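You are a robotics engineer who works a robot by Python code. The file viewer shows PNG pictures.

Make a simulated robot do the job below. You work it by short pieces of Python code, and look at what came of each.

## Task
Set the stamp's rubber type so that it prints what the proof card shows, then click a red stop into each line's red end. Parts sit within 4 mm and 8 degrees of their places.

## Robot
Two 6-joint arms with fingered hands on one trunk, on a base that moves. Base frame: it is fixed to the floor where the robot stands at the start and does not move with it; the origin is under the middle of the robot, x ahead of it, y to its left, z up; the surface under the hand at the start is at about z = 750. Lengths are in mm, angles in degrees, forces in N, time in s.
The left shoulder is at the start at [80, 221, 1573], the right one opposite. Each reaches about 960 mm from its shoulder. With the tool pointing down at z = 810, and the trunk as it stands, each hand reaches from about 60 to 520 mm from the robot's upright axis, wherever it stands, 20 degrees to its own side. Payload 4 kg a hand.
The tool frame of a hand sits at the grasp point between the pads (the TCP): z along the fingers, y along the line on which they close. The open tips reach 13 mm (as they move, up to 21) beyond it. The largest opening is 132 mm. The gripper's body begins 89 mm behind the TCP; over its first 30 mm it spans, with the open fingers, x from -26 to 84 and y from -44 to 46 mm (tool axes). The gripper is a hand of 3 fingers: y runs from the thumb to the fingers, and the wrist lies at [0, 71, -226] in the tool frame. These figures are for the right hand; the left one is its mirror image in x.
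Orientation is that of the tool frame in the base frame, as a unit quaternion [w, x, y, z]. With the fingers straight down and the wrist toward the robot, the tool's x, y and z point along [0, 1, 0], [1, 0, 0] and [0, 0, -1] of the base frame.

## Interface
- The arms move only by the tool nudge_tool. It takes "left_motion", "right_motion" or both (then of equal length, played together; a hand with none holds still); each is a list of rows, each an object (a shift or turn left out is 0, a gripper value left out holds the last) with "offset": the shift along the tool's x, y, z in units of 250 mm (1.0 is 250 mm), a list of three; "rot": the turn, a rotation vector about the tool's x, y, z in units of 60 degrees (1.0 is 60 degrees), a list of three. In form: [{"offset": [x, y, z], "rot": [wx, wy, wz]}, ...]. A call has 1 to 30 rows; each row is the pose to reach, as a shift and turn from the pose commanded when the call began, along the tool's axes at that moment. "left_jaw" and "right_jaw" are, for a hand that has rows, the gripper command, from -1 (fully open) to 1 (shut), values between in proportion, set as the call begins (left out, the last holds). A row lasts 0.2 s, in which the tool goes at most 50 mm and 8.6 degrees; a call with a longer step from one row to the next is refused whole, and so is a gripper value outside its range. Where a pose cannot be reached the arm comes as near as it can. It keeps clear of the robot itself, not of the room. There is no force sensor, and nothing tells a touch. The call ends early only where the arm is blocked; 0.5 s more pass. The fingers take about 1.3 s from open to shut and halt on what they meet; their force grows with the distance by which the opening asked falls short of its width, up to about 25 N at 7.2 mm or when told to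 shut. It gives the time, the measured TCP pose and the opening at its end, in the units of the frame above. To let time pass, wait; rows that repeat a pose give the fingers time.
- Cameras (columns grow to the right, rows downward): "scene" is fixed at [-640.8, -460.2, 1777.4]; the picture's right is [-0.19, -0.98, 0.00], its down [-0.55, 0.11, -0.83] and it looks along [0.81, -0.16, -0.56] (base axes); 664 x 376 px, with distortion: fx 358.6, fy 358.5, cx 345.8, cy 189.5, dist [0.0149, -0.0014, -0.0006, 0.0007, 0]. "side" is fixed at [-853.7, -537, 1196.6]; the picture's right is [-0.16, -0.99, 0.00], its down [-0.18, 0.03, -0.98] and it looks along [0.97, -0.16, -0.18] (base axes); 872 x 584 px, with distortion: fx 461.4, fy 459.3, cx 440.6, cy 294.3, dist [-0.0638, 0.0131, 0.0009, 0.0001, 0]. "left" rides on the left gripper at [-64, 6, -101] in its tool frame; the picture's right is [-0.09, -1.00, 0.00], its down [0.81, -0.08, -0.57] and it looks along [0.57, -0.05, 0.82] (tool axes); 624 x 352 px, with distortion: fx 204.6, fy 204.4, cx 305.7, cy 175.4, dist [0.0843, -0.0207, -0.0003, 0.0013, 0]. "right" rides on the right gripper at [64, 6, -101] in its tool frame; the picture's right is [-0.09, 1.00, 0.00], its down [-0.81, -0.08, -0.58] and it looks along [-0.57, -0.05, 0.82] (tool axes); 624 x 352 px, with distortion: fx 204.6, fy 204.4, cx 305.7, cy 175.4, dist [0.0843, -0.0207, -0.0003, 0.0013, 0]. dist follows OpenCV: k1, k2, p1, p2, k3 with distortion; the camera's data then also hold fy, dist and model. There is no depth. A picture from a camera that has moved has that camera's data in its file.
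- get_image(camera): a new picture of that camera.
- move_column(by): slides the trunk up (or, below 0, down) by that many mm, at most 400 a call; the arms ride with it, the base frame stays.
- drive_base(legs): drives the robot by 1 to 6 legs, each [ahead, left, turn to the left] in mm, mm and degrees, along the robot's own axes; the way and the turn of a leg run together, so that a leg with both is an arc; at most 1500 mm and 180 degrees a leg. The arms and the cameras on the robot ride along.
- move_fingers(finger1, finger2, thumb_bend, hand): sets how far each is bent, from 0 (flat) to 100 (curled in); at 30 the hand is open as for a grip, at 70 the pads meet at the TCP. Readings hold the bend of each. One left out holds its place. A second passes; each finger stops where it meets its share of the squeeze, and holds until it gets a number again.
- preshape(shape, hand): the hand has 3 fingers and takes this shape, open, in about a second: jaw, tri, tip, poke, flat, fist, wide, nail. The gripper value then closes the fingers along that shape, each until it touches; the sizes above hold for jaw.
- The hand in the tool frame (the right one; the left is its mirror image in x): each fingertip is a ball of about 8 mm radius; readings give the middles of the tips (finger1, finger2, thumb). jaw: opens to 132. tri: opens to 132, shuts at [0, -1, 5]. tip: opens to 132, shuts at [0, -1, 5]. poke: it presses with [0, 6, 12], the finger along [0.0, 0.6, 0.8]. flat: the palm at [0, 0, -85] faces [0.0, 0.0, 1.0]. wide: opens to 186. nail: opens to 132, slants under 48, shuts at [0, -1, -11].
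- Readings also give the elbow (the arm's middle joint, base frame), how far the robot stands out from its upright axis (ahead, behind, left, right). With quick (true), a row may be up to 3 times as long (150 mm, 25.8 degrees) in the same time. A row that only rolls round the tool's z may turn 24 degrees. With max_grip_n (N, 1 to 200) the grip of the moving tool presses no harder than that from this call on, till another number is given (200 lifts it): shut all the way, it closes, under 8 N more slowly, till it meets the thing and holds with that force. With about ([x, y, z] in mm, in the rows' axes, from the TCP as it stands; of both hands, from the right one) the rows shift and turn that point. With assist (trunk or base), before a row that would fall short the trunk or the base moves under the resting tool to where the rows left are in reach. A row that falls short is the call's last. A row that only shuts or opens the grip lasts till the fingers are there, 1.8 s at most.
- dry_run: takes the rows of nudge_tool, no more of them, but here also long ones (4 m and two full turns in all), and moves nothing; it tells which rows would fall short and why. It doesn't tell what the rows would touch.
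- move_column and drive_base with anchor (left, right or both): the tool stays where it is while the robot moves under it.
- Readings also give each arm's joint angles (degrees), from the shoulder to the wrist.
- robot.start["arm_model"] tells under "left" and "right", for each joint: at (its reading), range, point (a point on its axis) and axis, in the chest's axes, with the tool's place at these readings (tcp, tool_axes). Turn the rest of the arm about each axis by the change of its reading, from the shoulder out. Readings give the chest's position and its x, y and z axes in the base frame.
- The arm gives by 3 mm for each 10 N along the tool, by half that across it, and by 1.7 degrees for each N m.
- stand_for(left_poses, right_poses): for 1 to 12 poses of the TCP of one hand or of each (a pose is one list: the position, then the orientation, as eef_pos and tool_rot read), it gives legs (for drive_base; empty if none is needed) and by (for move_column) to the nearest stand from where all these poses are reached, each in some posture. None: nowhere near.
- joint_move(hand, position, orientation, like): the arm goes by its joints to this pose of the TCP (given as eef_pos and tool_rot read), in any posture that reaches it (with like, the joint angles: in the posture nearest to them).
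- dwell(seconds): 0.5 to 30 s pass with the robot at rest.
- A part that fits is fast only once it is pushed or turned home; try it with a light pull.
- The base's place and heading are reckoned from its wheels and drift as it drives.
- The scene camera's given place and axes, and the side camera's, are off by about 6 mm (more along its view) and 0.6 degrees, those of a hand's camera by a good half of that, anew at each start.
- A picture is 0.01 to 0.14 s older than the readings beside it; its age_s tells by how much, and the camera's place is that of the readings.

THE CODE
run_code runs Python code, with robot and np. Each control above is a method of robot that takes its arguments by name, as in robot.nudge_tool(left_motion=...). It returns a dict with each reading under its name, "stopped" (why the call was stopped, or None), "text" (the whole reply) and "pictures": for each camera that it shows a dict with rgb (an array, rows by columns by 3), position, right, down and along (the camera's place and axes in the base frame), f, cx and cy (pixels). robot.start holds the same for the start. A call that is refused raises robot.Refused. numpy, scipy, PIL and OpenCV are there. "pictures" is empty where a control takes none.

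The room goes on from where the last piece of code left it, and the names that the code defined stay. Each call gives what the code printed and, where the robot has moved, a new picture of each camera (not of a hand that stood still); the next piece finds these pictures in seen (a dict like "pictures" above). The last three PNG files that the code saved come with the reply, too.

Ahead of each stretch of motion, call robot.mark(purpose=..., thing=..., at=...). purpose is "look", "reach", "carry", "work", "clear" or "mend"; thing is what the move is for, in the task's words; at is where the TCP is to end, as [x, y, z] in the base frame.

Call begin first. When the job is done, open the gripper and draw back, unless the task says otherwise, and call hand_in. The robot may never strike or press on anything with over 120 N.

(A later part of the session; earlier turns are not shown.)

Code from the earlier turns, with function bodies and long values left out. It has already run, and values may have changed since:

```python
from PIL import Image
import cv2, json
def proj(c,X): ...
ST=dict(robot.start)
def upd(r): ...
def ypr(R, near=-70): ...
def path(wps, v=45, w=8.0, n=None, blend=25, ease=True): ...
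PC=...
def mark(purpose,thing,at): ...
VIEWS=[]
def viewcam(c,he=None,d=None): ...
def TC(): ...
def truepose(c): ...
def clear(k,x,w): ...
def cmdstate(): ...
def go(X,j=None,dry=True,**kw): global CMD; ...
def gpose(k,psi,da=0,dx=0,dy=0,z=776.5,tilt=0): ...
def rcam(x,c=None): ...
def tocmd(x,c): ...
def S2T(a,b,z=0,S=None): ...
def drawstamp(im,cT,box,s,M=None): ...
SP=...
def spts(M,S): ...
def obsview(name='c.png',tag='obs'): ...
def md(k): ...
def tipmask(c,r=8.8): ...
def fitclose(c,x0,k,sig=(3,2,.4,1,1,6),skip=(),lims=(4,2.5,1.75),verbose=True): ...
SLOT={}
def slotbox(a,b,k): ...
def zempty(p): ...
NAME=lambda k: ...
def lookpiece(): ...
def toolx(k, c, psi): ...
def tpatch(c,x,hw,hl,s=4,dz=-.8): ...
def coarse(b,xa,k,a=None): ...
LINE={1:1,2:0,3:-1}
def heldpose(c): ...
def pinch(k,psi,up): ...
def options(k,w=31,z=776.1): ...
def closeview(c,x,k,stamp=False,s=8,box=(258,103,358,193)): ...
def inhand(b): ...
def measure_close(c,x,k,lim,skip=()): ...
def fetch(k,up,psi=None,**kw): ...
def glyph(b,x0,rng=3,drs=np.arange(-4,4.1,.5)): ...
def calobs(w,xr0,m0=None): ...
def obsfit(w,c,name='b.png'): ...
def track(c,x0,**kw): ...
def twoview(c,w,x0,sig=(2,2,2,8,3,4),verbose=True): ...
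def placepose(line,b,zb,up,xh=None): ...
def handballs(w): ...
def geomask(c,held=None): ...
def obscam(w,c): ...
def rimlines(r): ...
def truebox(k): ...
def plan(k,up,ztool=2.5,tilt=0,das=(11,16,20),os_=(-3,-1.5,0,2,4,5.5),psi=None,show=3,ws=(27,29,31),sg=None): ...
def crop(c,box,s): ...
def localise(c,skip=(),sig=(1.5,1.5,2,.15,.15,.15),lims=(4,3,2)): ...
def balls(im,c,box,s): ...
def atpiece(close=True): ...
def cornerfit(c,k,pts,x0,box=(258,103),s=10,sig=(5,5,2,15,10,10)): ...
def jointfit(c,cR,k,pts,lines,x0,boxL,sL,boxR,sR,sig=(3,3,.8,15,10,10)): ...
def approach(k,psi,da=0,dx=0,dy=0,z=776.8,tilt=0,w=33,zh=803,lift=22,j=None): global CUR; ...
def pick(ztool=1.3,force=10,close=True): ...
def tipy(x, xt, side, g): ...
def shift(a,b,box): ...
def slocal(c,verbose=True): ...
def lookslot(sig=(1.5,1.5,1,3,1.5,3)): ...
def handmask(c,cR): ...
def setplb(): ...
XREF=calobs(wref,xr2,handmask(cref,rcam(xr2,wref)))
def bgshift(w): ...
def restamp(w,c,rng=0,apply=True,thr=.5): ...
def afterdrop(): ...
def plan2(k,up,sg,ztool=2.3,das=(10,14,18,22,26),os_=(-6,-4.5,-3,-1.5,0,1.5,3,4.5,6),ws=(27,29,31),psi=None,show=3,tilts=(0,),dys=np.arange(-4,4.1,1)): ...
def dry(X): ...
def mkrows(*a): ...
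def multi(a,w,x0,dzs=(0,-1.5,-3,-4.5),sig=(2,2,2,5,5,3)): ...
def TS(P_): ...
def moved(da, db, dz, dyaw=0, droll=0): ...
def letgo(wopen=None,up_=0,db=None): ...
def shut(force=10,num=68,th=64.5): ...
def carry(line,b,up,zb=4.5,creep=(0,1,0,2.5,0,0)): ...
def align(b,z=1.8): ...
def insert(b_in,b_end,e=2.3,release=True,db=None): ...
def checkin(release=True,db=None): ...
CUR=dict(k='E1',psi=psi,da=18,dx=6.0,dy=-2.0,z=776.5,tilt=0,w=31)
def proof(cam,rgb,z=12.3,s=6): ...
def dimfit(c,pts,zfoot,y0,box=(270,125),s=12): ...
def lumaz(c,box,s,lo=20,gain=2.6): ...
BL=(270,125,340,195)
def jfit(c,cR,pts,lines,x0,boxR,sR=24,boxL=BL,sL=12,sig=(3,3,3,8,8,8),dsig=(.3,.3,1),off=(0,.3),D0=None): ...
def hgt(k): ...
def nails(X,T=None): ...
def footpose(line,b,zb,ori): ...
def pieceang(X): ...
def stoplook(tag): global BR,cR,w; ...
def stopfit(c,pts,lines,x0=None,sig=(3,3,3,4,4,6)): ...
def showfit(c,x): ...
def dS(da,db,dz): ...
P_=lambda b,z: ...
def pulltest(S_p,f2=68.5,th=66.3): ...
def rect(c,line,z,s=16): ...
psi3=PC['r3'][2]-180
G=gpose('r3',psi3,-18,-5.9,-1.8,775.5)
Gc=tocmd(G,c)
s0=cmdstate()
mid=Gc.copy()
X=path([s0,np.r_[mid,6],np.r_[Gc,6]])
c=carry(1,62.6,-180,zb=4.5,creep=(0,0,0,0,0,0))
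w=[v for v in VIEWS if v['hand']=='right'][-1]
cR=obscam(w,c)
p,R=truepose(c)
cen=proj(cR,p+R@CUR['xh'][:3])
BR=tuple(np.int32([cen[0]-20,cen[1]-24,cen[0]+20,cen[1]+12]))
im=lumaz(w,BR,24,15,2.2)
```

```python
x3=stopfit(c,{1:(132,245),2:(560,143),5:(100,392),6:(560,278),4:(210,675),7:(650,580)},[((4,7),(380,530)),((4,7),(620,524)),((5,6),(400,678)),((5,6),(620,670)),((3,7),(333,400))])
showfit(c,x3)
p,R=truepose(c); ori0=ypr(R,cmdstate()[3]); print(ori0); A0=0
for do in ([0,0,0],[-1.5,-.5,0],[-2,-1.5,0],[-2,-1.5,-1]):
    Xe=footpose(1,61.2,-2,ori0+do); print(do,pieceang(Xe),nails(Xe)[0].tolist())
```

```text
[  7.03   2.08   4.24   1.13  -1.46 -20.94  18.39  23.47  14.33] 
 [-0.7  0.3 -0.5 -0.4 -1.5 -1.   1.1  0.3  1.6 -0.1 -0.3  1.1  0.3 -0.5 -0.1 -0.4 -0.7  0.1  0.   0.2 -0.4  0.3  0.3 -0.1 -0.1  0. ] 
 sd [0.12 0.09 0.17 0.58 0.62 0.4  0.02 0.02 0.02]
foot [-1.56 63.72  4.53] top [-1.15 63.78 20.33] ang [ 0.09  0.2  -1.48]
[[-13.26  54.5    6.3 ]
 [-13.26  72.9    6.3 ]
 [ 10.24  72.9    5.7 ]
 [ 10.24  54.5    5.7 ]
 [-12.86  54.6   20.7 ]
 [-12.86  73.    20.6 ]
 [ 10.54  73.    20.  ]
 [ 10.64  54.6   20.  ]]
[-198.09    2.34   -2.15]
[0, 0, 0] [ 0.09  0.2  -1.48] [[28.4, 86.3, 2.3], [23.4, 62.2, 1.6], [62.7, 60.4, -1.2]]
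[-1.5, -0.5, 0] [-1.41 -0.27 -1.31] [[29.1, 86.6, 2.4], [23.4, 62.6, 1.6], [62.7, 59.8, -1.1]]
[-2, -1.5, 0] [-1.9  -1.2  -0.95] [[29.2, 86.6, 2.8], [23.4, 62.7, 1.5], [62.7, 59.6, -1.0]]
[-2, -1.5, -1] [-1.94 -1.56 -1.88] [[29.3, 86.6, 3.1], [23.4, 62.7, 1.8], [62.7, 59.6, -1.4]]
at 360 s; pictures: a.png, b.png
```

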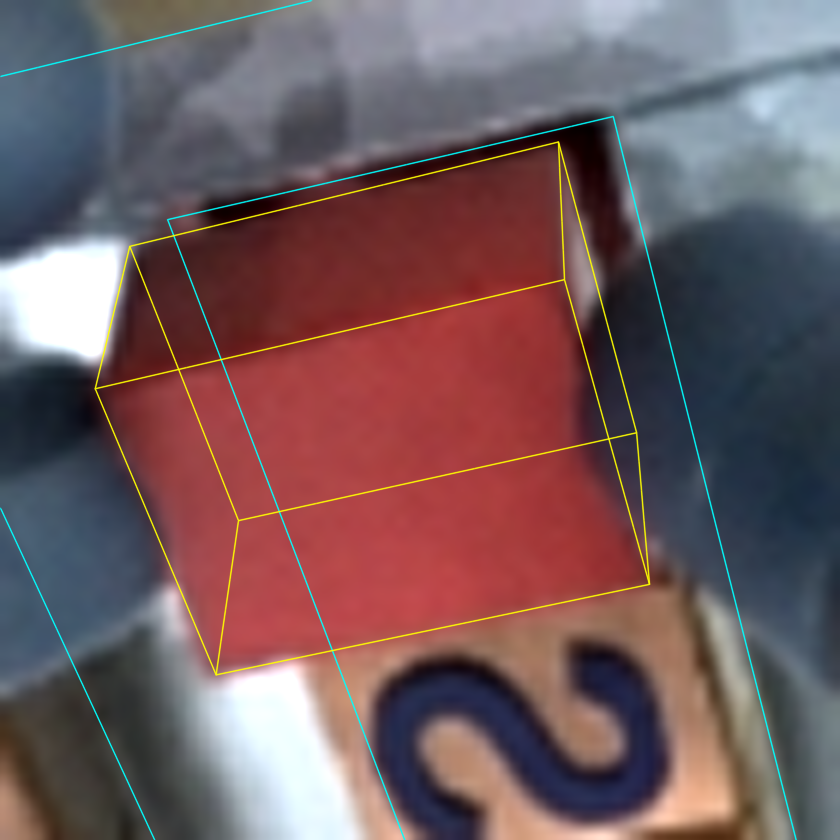

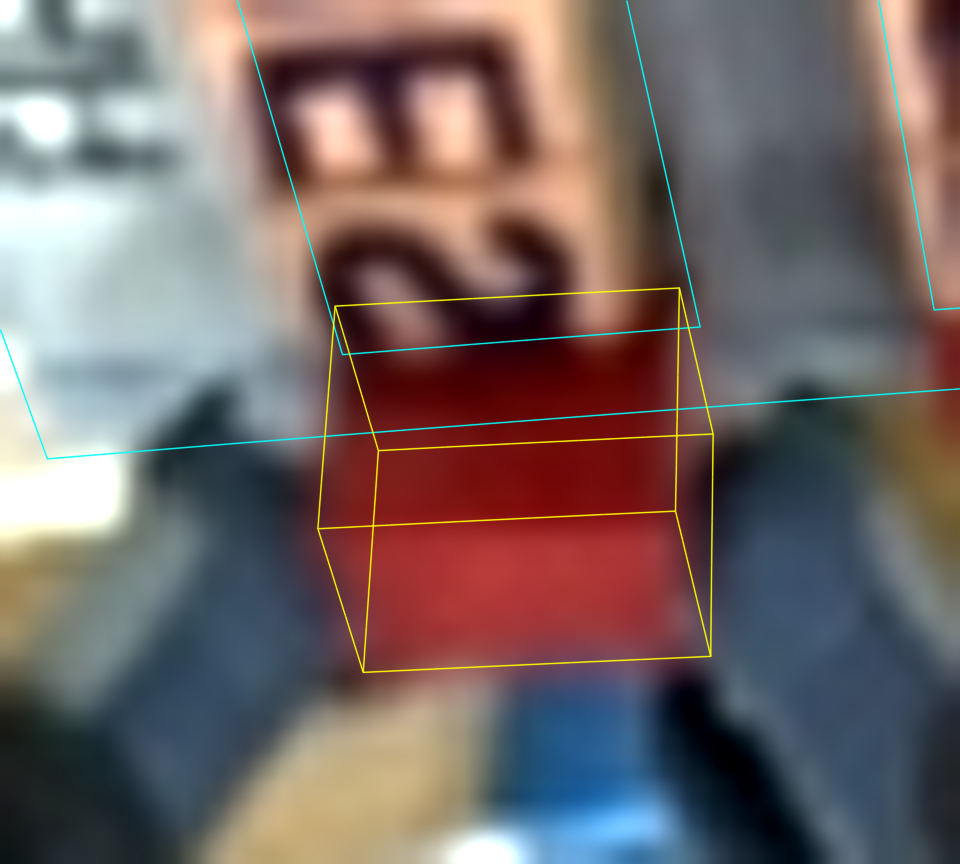

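```python
A0=0.05; ori=ori0+[-.3,-.6,1.8]
Xe=footpose(1,61.1,-1.9,ori); print(pieceang(Xe),nails(Xe)[0])
P_=lambda b,z:tocmd(footpose(1,b,z,ori),c)
Xs=np.array([P_(61.6,3.6),P_(61.1,2.2),P_(61.1,.4),P_(61.1,-1.3),P_(61.1,-1.9)]); print(Xs-cmdstate())
go(Xs); a=stoplook('in'); f,an=heldpose(a); print(f-[SP['pitch'],0,0],an+[180,0,0])
```

```text
[-0.15  0.28  0.41] [[28.4 86.2  1.9]
 [23.3 62.1  1.1]
 [62.7 60.2 -0.4]]
[[ 1.08 -2.06 -0.78 -0.3  -0.61  1.8 ]
 [ 1.1  -2.56 -2.18 -0.3  -0.61  1.8 ]
 [ 1.1  -2.56 -3.98 -0.3  -0.61  1.8 ]
 [ 1.1  -2.56 -5.68 -0.3  -0.61  1.8 ]
 [ 1.1  -2.56 -6.28 -0.3  -0.61  1.8 ]]
t 360.9 rows 5 margin 42 read-cmd [-0.7  0.2  0.6 -0.1  0.1 -0.1] open 25.6 chest 1538.4
stamp shift [-0.03  0.08 -0.22] edges 19 rms 0.12 bg [ 0.   -0.25] 
true-cmd [1.4 0.3 1.1] tips [[-11.9, 23.0, 4.8], [12.4, 19.1, 6.3], [0.0, -16.4, 5.2]] [61.0, 63.0, 67.0] nails [[28.9, 86.7, 1.2], [23.6, 62.6, 0.5], [63.0, 60.5, -1.1]]
[ 0.35 61.47 -2.59] [-0.4   0.24  0.33]
at 361 s; pictures: scene, left, side, a.png, b.png
```

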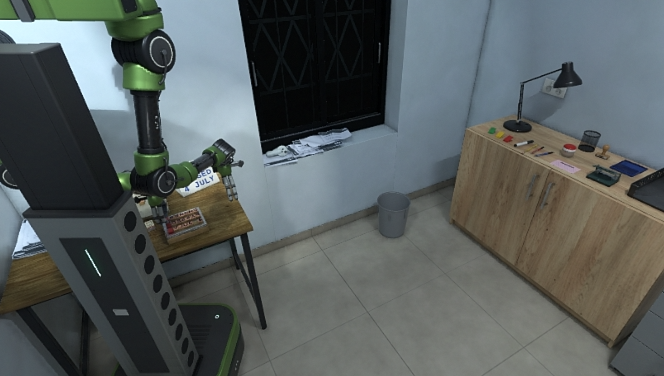

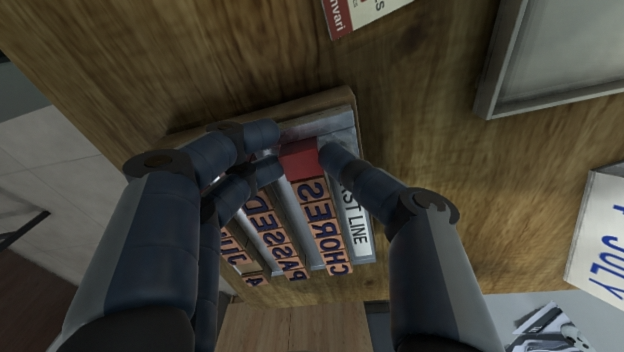

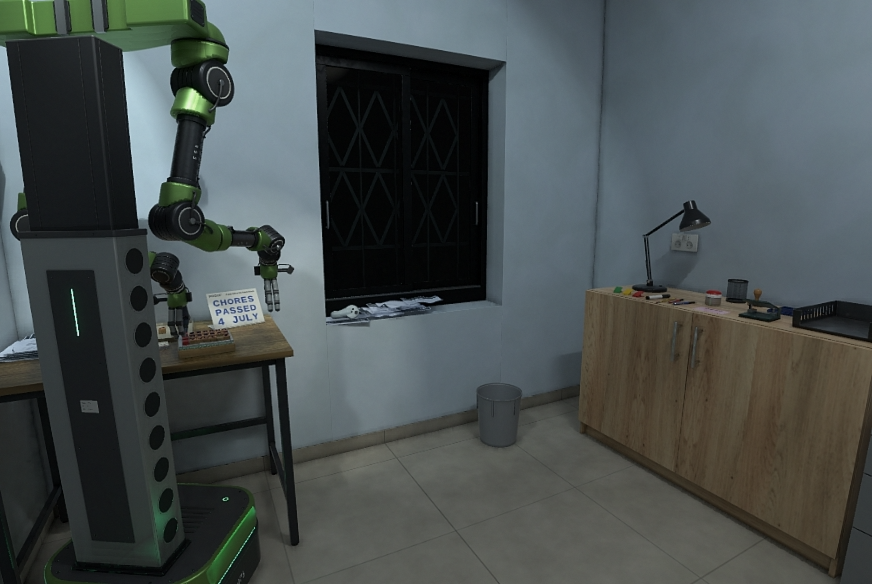

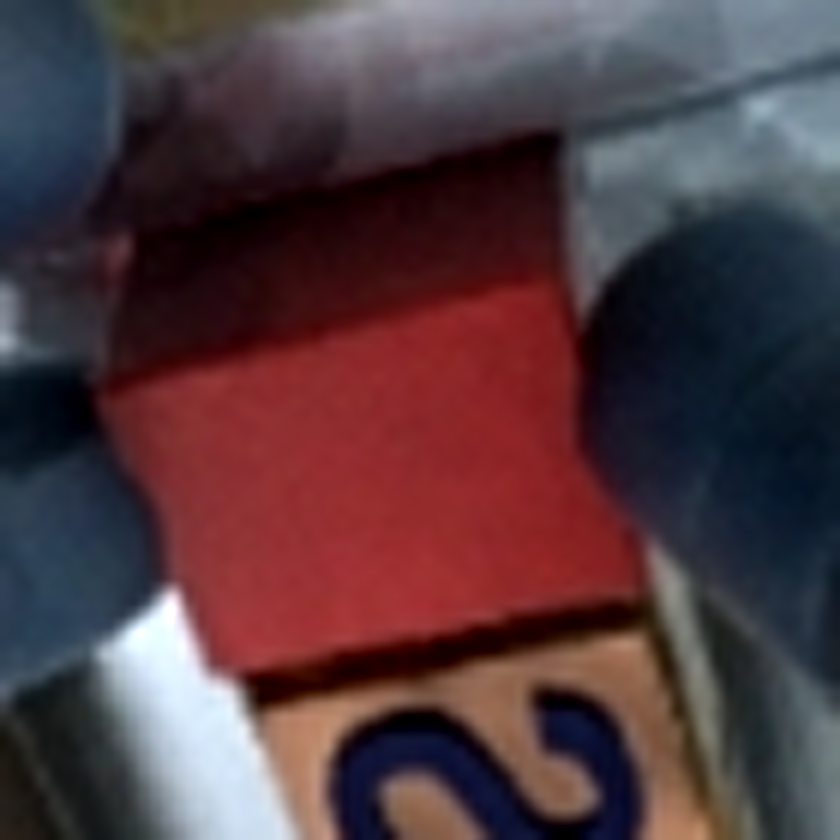

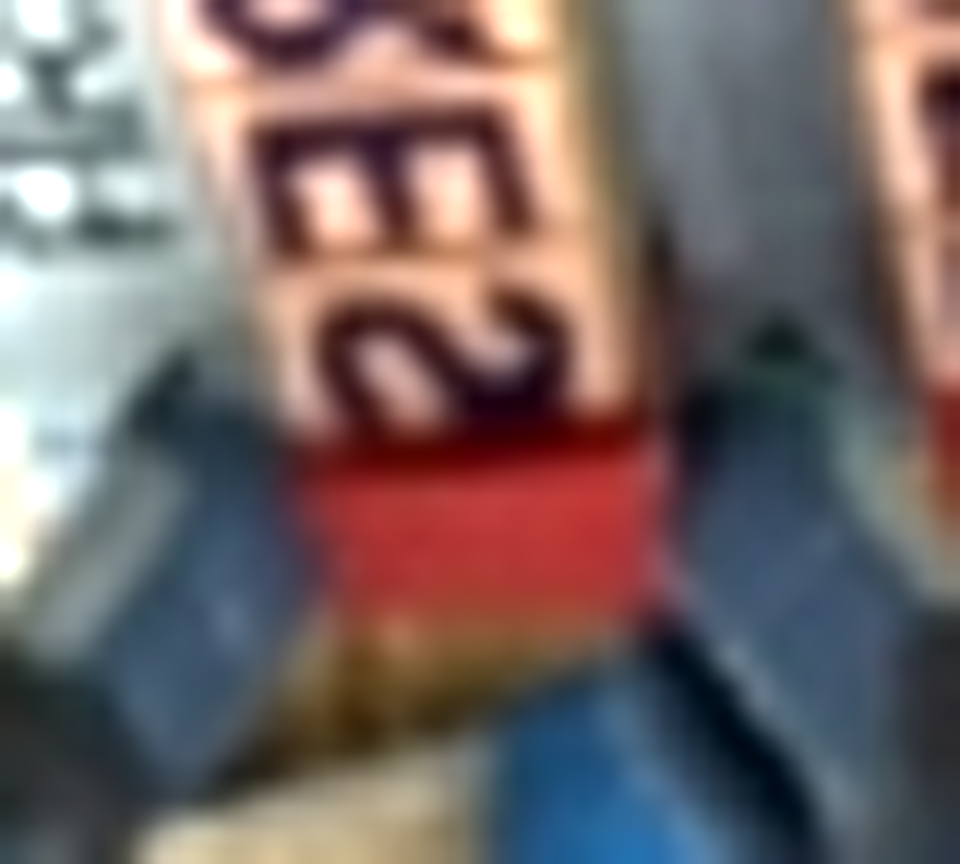

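```python
S_in=cmdstate().copy(); CUR['in']=a
mark('work','red stop into the red end of line 1',cmdstate())
upd(robot.move_fingers(hand='left',finger2=61.3,thumb_bend=63.5))
r=stoplook('rel')
```

```text
stamp shift [-0.03  0.05 -0.22] edges 19 rms 0.13 bg [ 0.   -0.25] 
true-cmd [1.5 0.3 0.9] tips [[-11.9, 23.0, 4.8], [12.4, 21.9, 6.1], [-0.3, -21.5, 4.3]] [61.0, 62.0, 62.0] nails [[29.0, 86.6, 1.1], [21.1, 63.5, 0.5], [68.0, 58.8, -0.4]]
at 363 s; pictures: scene, left, side, a.png, b.png
```

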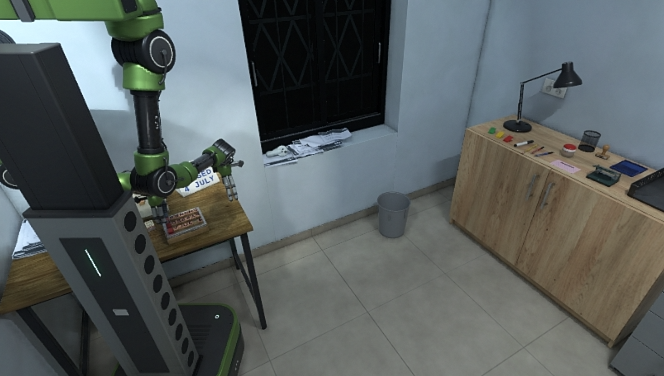

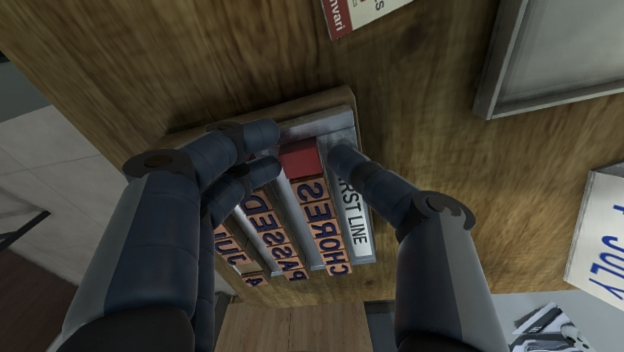

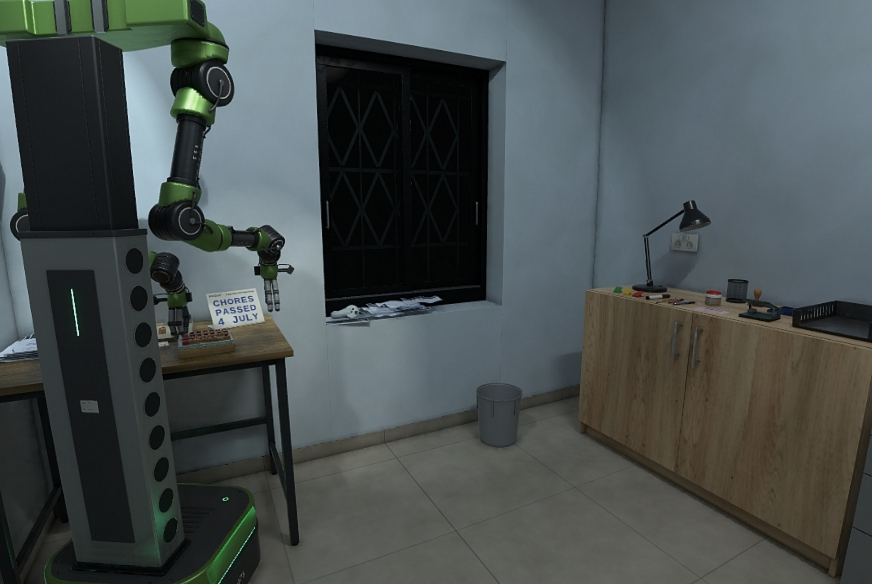

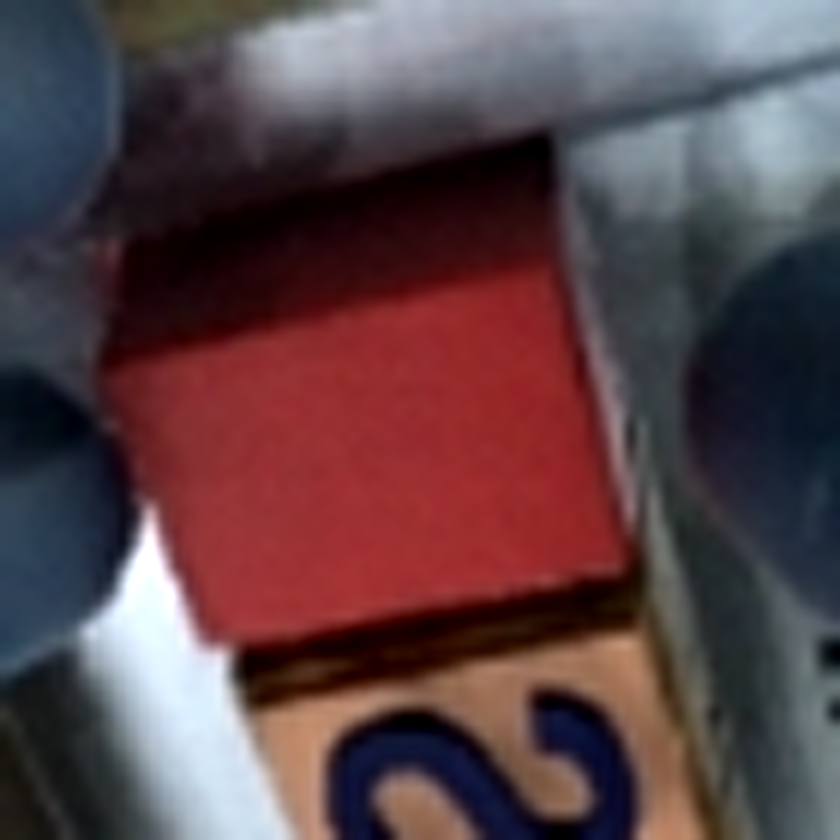

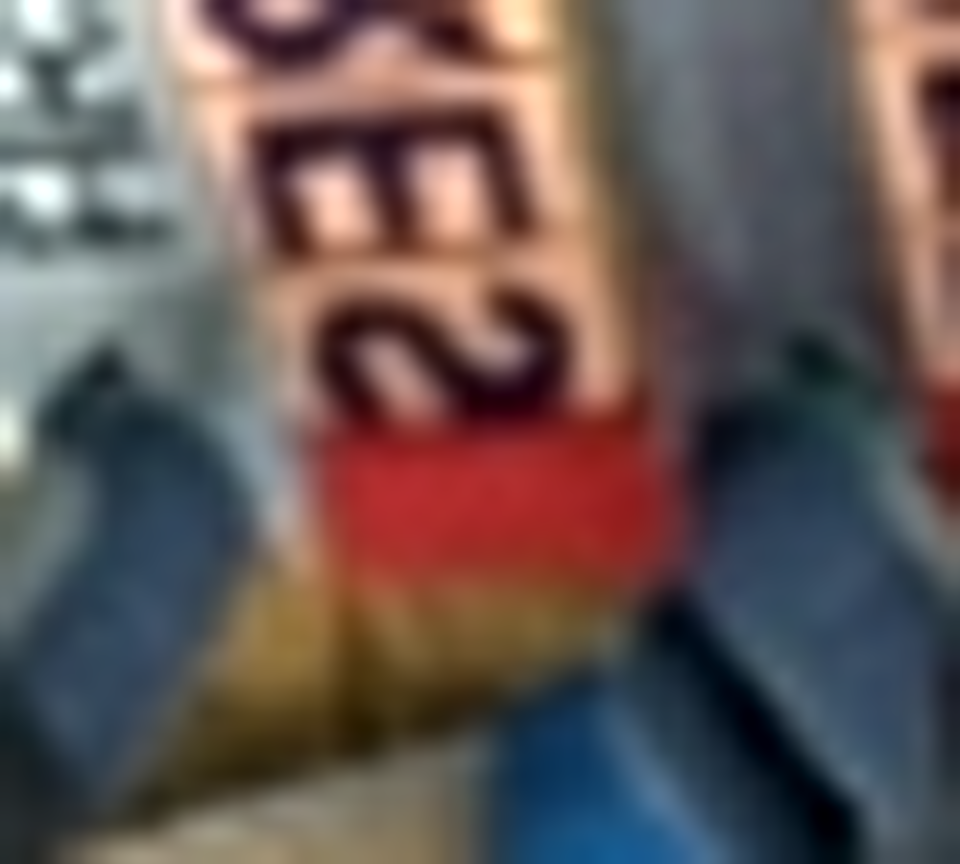

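```python
x_r=stopfit(r,{5:(97,372),6:(555,257),4:(205,650),7:(632,568)},[((5,6),(400,588)),((5,6),(620,582))],x0=x3+[0,0,2.5,0,0,0])
N,Tc=nails(np.r_[truepose(r)[0],ypr(truepose(r)[1],-198)]); Nf=N[1]+[-1.6,0,0]
d=np.array([LINE[1]*SP['pitch']+1.0,61.2,11.2])-Nf; print(N,d)
S_r=cmdstate().copy(); S_c=S_r+dS(*d)
mark('work','press the red stop home in line 1',S_c+dS(0,0,-9.5))
X=path([S_r,np.r_[S_r+dS(-1.4,0,4),5],np.r_[S_r+dS(1,0,d[2]+4.5),9],np.r_[S_c+dS(0,0,4.5),13],np.r_[S_c+dS(0,0,-9.5),4]]); print((X-S_r)[:,:3].round(1))
go(X); pr=stoplook('press')
```

```text
[  7.08   2.53   6.11  -0.26  -1.51 -19.86  18.39  23.47  14.33] 
 [-1.6 -1.1  0.7  1.3  0.   1.   0.9 -1.1 -0.1 -0.6  0.   0.1 -0.2 -0.3 -0.   0.2 -0.  -0.2  0. ] 
 sd [0.17 0.09 0.25 1.   0.92 0.49 0.02 0.02 0.02]
foot [-0.35 61.56 -4.6 ] top [-0.07 61.54 11.2 ] ang [-1.49 -0.04 -1.  ]
[[29.  86.6  1.1]
 [21.1 63.5  0.5]
 [68.  58.8 -0.4]] [23.36 -2.3  10.7 ]
[[-0.5 -0.   2.5]
 [-0.1 -0.   8.3]
 [ 4.6 -0.2 13.8]
 [14.7 -0.7 15. ]
 [22.1 -1.1 13.6]
 [23.4 -1.2 10.3]
 [23.4 -1.2  6.5]
 [23.4 -1.2  3.1]
 [23.4 -1.2  1.2]]
t 364.8 rows 9 margin 42 read-cmd [-2.   0.5  5.8 -0.2  0.3 -0.5] open 30.8 chest 1538.6
stamp shift [-0.11 -0.15 -0.18] edges 20 rms 0.16 bg [-0.38 -0.75] 
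true-cmd [-0.3  0.3  5.7] tips [[-11.9, 23.0, 4.8], [11.5, 22.9, 4.2], [-0.3, -21.5, 4.3]] [61.0, 62.0, 62.0] nails [[50.5, 84.5, 7.2], [42.0, 62.7, 8.6], [89.5, 56.6, 5.4]]
at 365 s; pictures: scene, left, side, a.png, b.png
```

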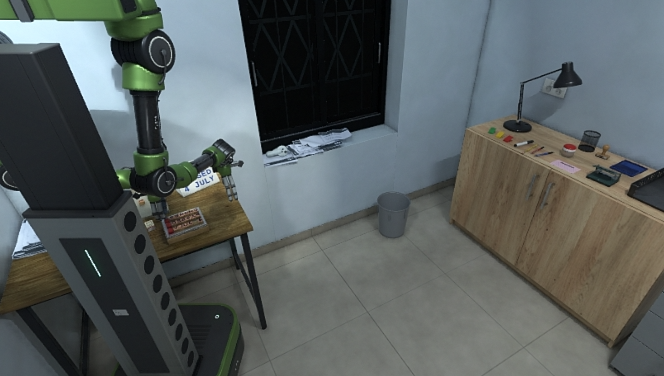

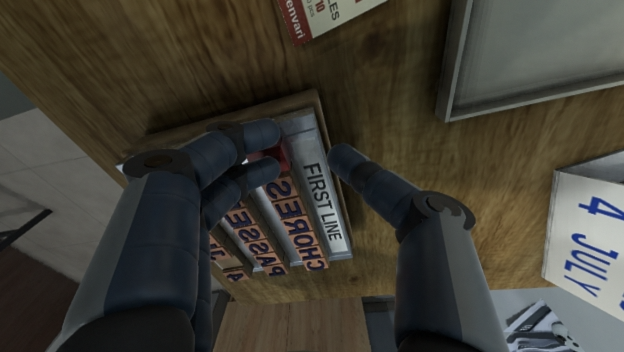

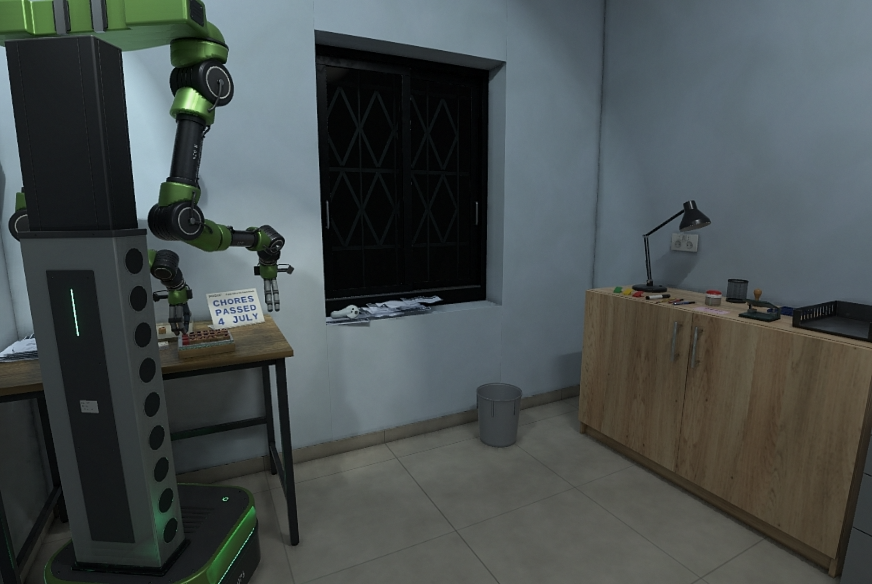

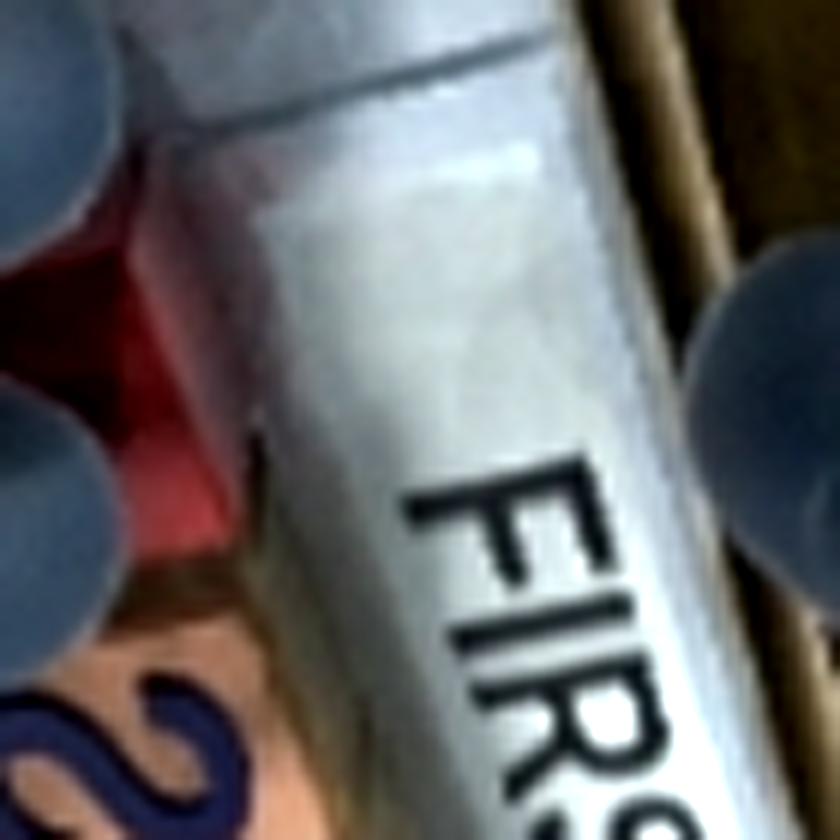

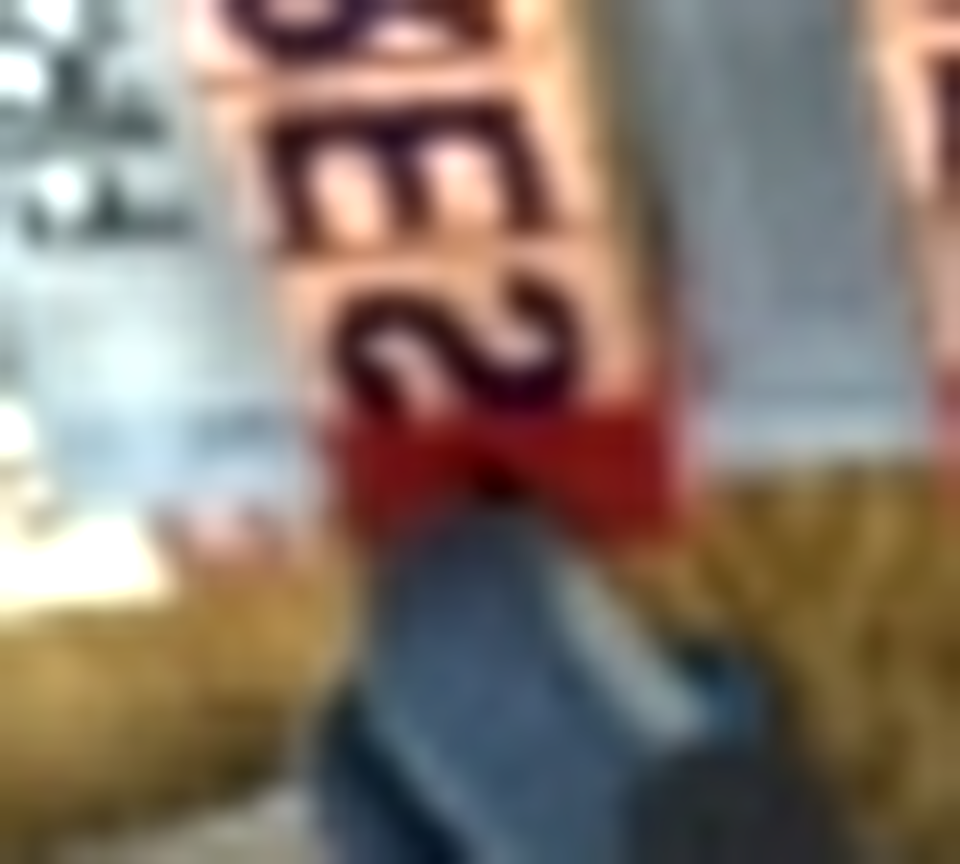

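```python
S_p=S_in+dS(-.4,0,0.)
mark('work','try the red stop of line 1 with a light pull',S_p)
s0=cmdstate()
X=path([s0,np.r_[S_c+dS(0,0,3.5),9],np.r_[S_p+dS(0,0,S_c[2]-S_p[2]+3.5),13],np.r_[S_p,6]]); print((X-S_p)[:,:3].round(1))
go(X)
q0=stoplook('prepull')
```

```text
[[23.8 -1.2  5.5]
 [21.4 -1.1 11.9]
 [12.2 -0.6 14. ]
 [ 2.7 -0.1 12.8]
 [ 0.1 -0.   8.2]
 [ 0.  -0.   2.9]
 [ 0.   0.   0. ]]
t 366.6 rows 7 margin 42 read-cmd [ 0.5  0.9  1.7 -0.1  0.1 -0.1] open 30.8 chest 1538.6
stamp shift [ 0.05  0.01 -0.2 ] edges 19 rms 0.14 bg [ 0.   -0.38] 
true-cmd [1.6 0.5 1.6] tips [[-11.9, 23.0, 4.8], [12.6, 23.5, 4.9], [-0.3, -21.5, 4.3]] [61.0, 61.0, 62.0] nails [[28.8, 86.9, 1.8], [19.3, 64.3, 2.4], [67.8, 59.0, 0.3]]
at 367 s; pictures: scene, left, side, a.png, b.png
```

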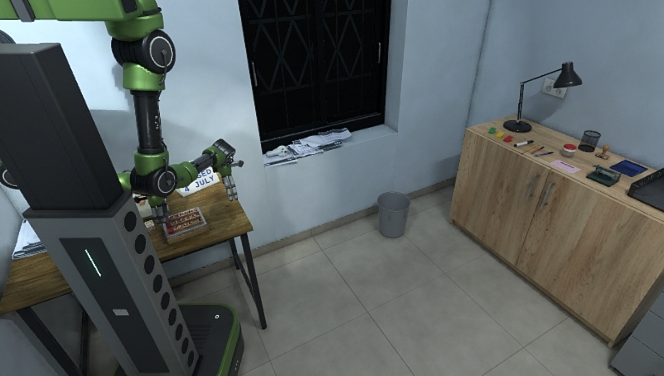

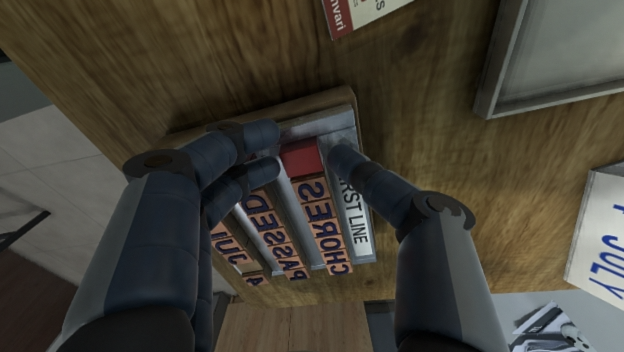

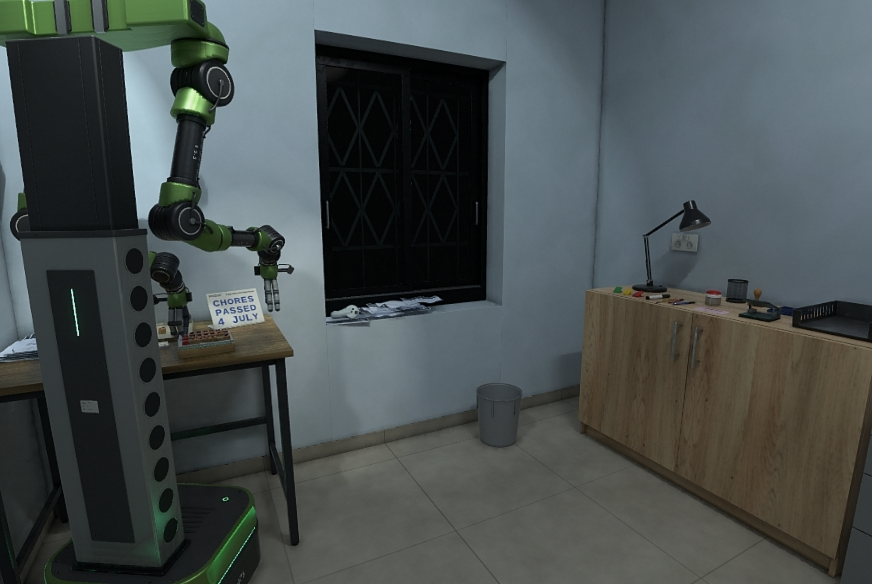

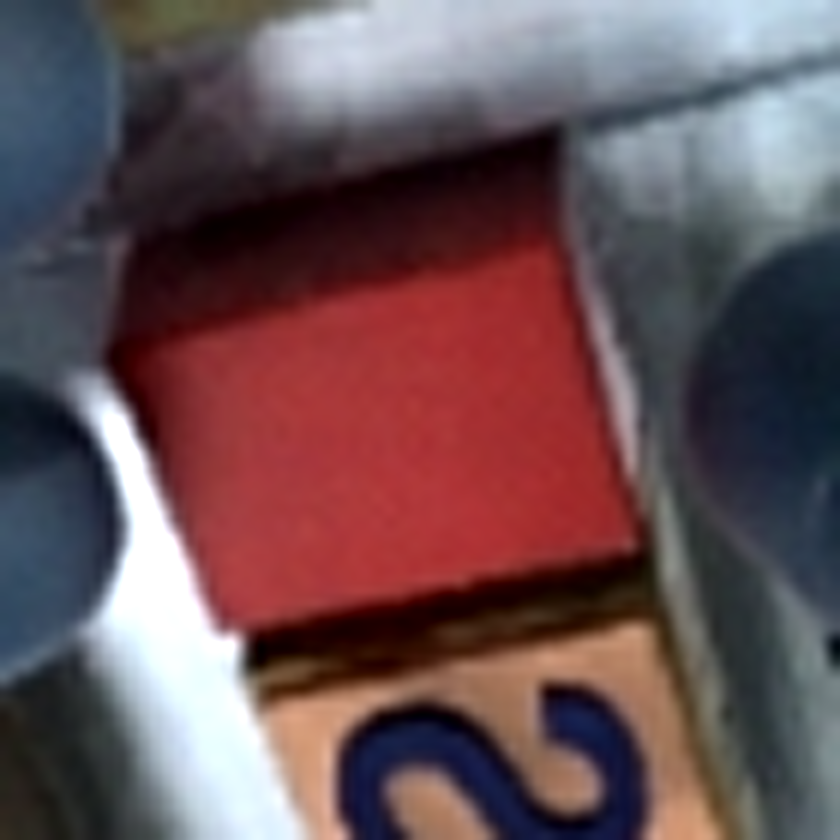

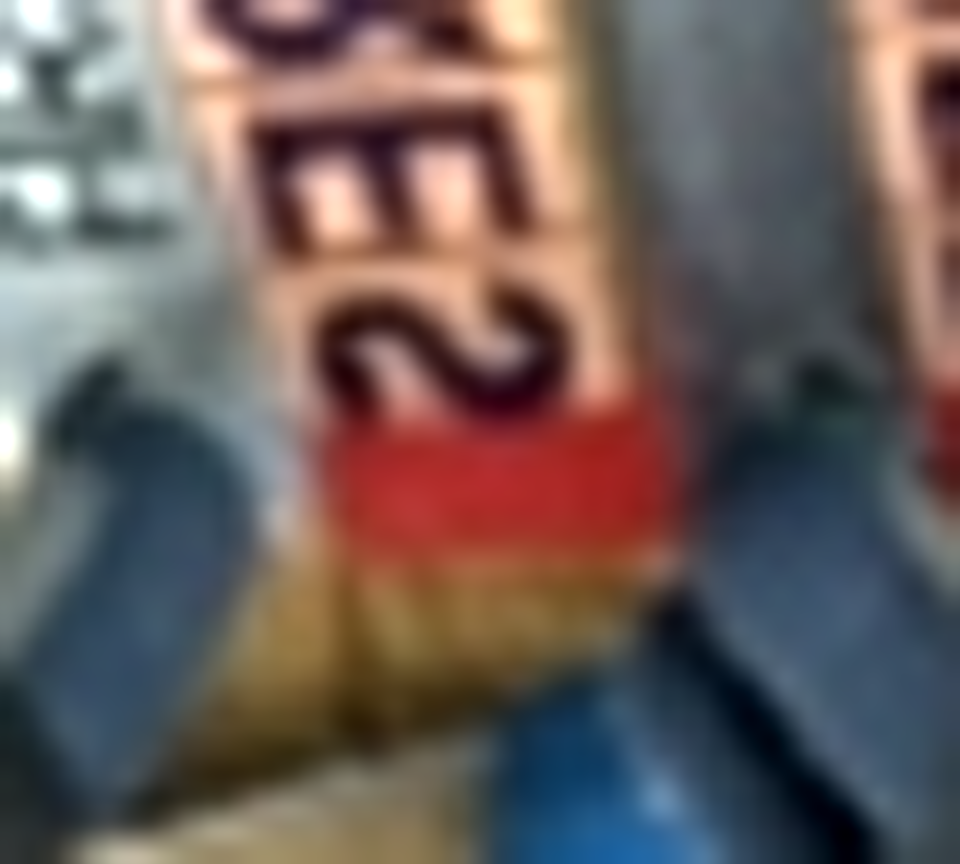

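```python
pulltest(S_p,f2=68,th=66.5)
```

```text
stamp shift [-0.03 -0.08 -0.2 ] edges 19 rms 0.12 bg [-0.12 -0.38] 
true-cmd [1.5 0.2 1.7] tips [[-11.9, 23.0, 4.8], [12.9, 20.4, 8.0], [0.4, -15.3, 4.7]] [61.0, 62.0, 67.0] nails [[28.6, 86.5, 1.9], [22.0, 62.4, -0.5], [61.6, 60.3, 0.1]]
t 368.9 rows 2 margin 42 read-cmd [ 1.9 -0.2  0.2  0.1  0.1 -0.1] open 25.0 chest 1538.6
stamp shift [ 0.02  0.01 -0.23] edges 20 rms 0.13 bg [ 0.   -0.38] 
true-cmd [1.5 0.2 0.5] tips [[-11.9, 23.0, 4.8], [12.9, 20.4, 8.0], [0.0, -14.7, 4.2]] [61.0, 62.0, 67.0] nails [[28.5, 86.5, 3.6], [21.9, 62.4, 1.1], [61.1, 60.9, 2.2]]
at 369 s; pictures: scene, left, side, a.png, b.png
```

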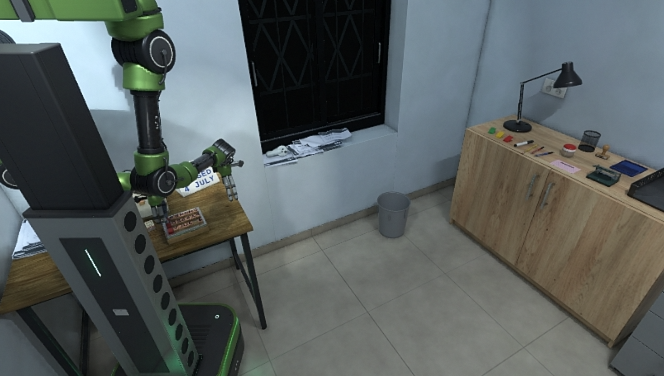

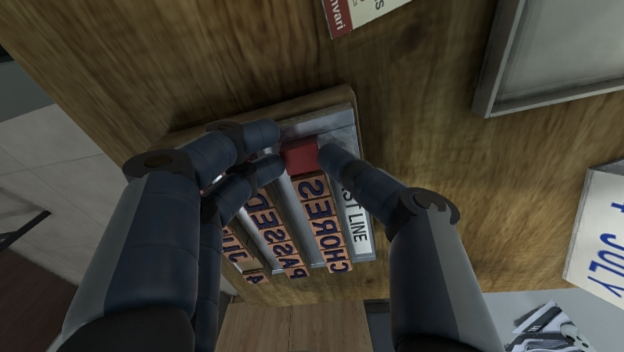

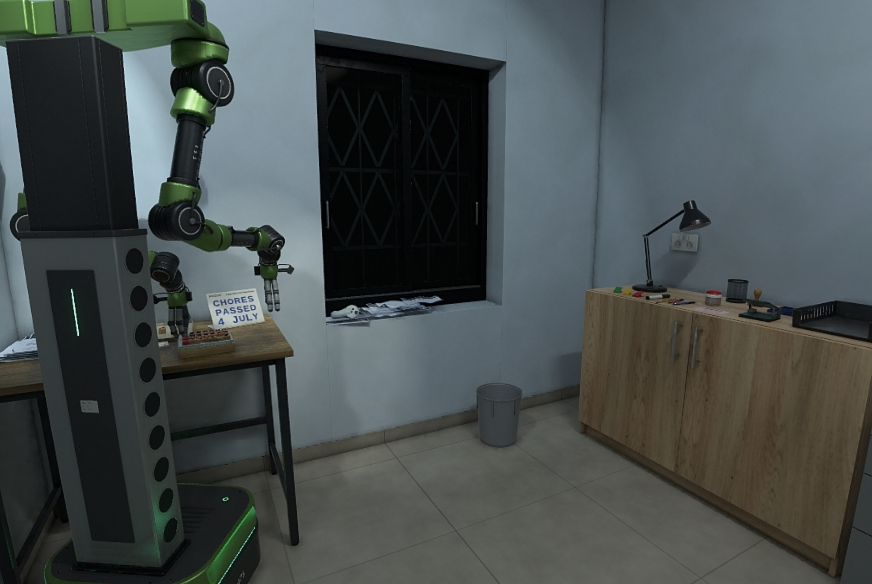

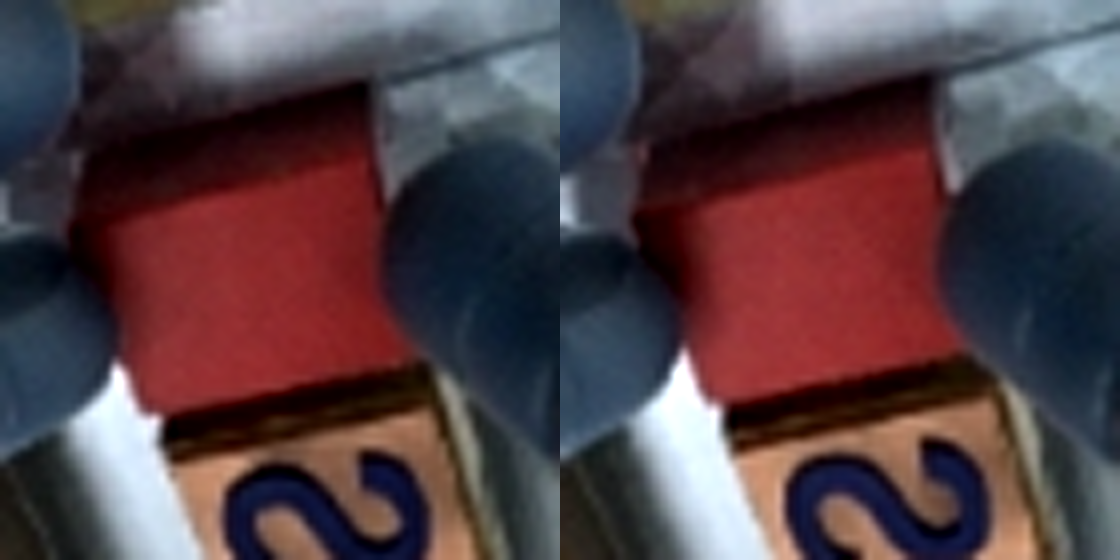

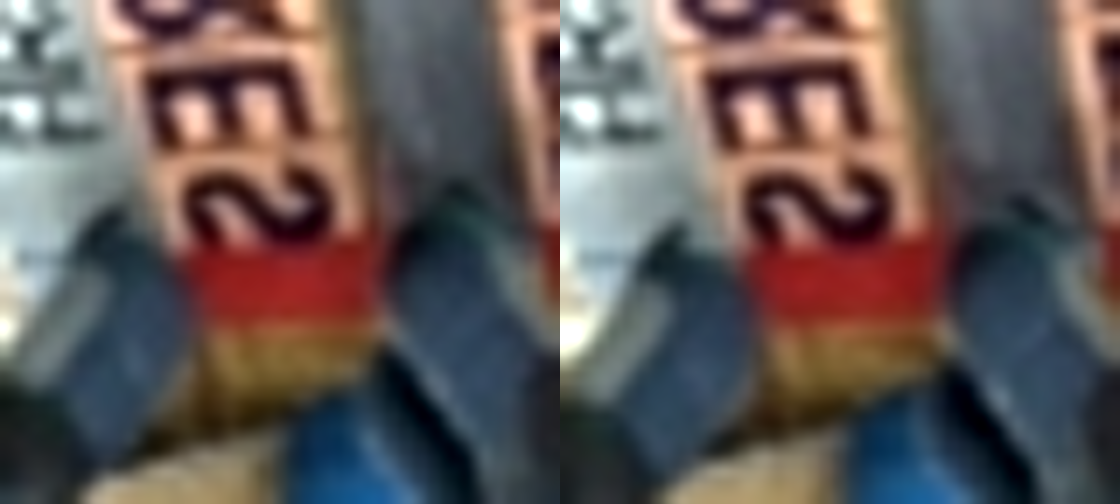

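```python
mark('clear','red stop of line 1',cmdstate()+[0,0,15,0,0,0])
upd(robot.move_fingers(hand='left',finger2=61.7,thumb_bend=63.8))
q3=stoplook('after'); SLOT['r3']=(SP['pitch'],61.5); setplb()
rows=[]
for k,ln in (('r1',3),('r2',2),('r3',1)):
    L_=[];R_=[]
    for t in ('rel','prepull','pinch','pull','after'):
        i=[j for j,v in enumerate(VIEWS) if v['tag']==t+k][-1]; v=VIEWS[i]; o=VIEWS[i+1]
        cam=rcam(XREF,o); sh=bgshift(o); cam['cx']+=sh[0]; cam['cy']+=sh[1]
        cen=proj(cam,S2T(LINE[ln]*SP['pitch'],61,10)); s=10
        gx,gy=np.meshgrid(cen[0]+np.arange(-14,14,1/s),cen[1]+np.arange(-14,10,1/s))
        im=np.uint8(np.clip((cv2.remap(np.asarray(o['rgb']).astype(np.float32),gx.astype(np.float32),gy.astype(np.float32),cv2.INTER_CUBIC)-10)*2.2,0,255))
        cv2.line(im,(0,180),(280,180),(0,255,0),1); cv2.putText(im,t+k,(3,14),0,.5,(255,255,0)); R_.append(im)
    rows.append(np.hstack(R_))
Image.fromarray(np.vstack(rows)).save('c.png')
```

```text
stamp shift [ 0.02 -0.16 -0.23] edges 19 rms 0.14 bg [ 0.   -0.25] 
true-cmd [ 1.7 -0.2  0.9] tips [[-11.9, 23.0, 4.8], [12.5, 23.1, 6.0], [-0.5, -21.1, 4.3]] [61.0, 61.0, 62.0] nails [[28.7, 86.1, 3.9], [19.7, 63.4, 3.5], [67.5, 58.7, 2.4]]
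Traceback (most recent call last):
  File "code213", line 9, in <module>
    cam=rcam(XREF,o); sh=bgshift(o); cam['cx']+=sh[0]; cam['cy']+=sh[1]
  File "code36", line 7, in rcam
    def rcam(x,c=None): return cam(c or w2,cw['position']+x[:3],rv(x[3:6])@camR(cw))
                               ~~~^^^^^^^^^^^^^^^^^^^^^^^^^^^^^^^^^^^^^^^^^^^^^^^^^^
TypeError: 'dict' object is not callable
at 370 s; pictures: scene, left, side, a.png, b.png
```

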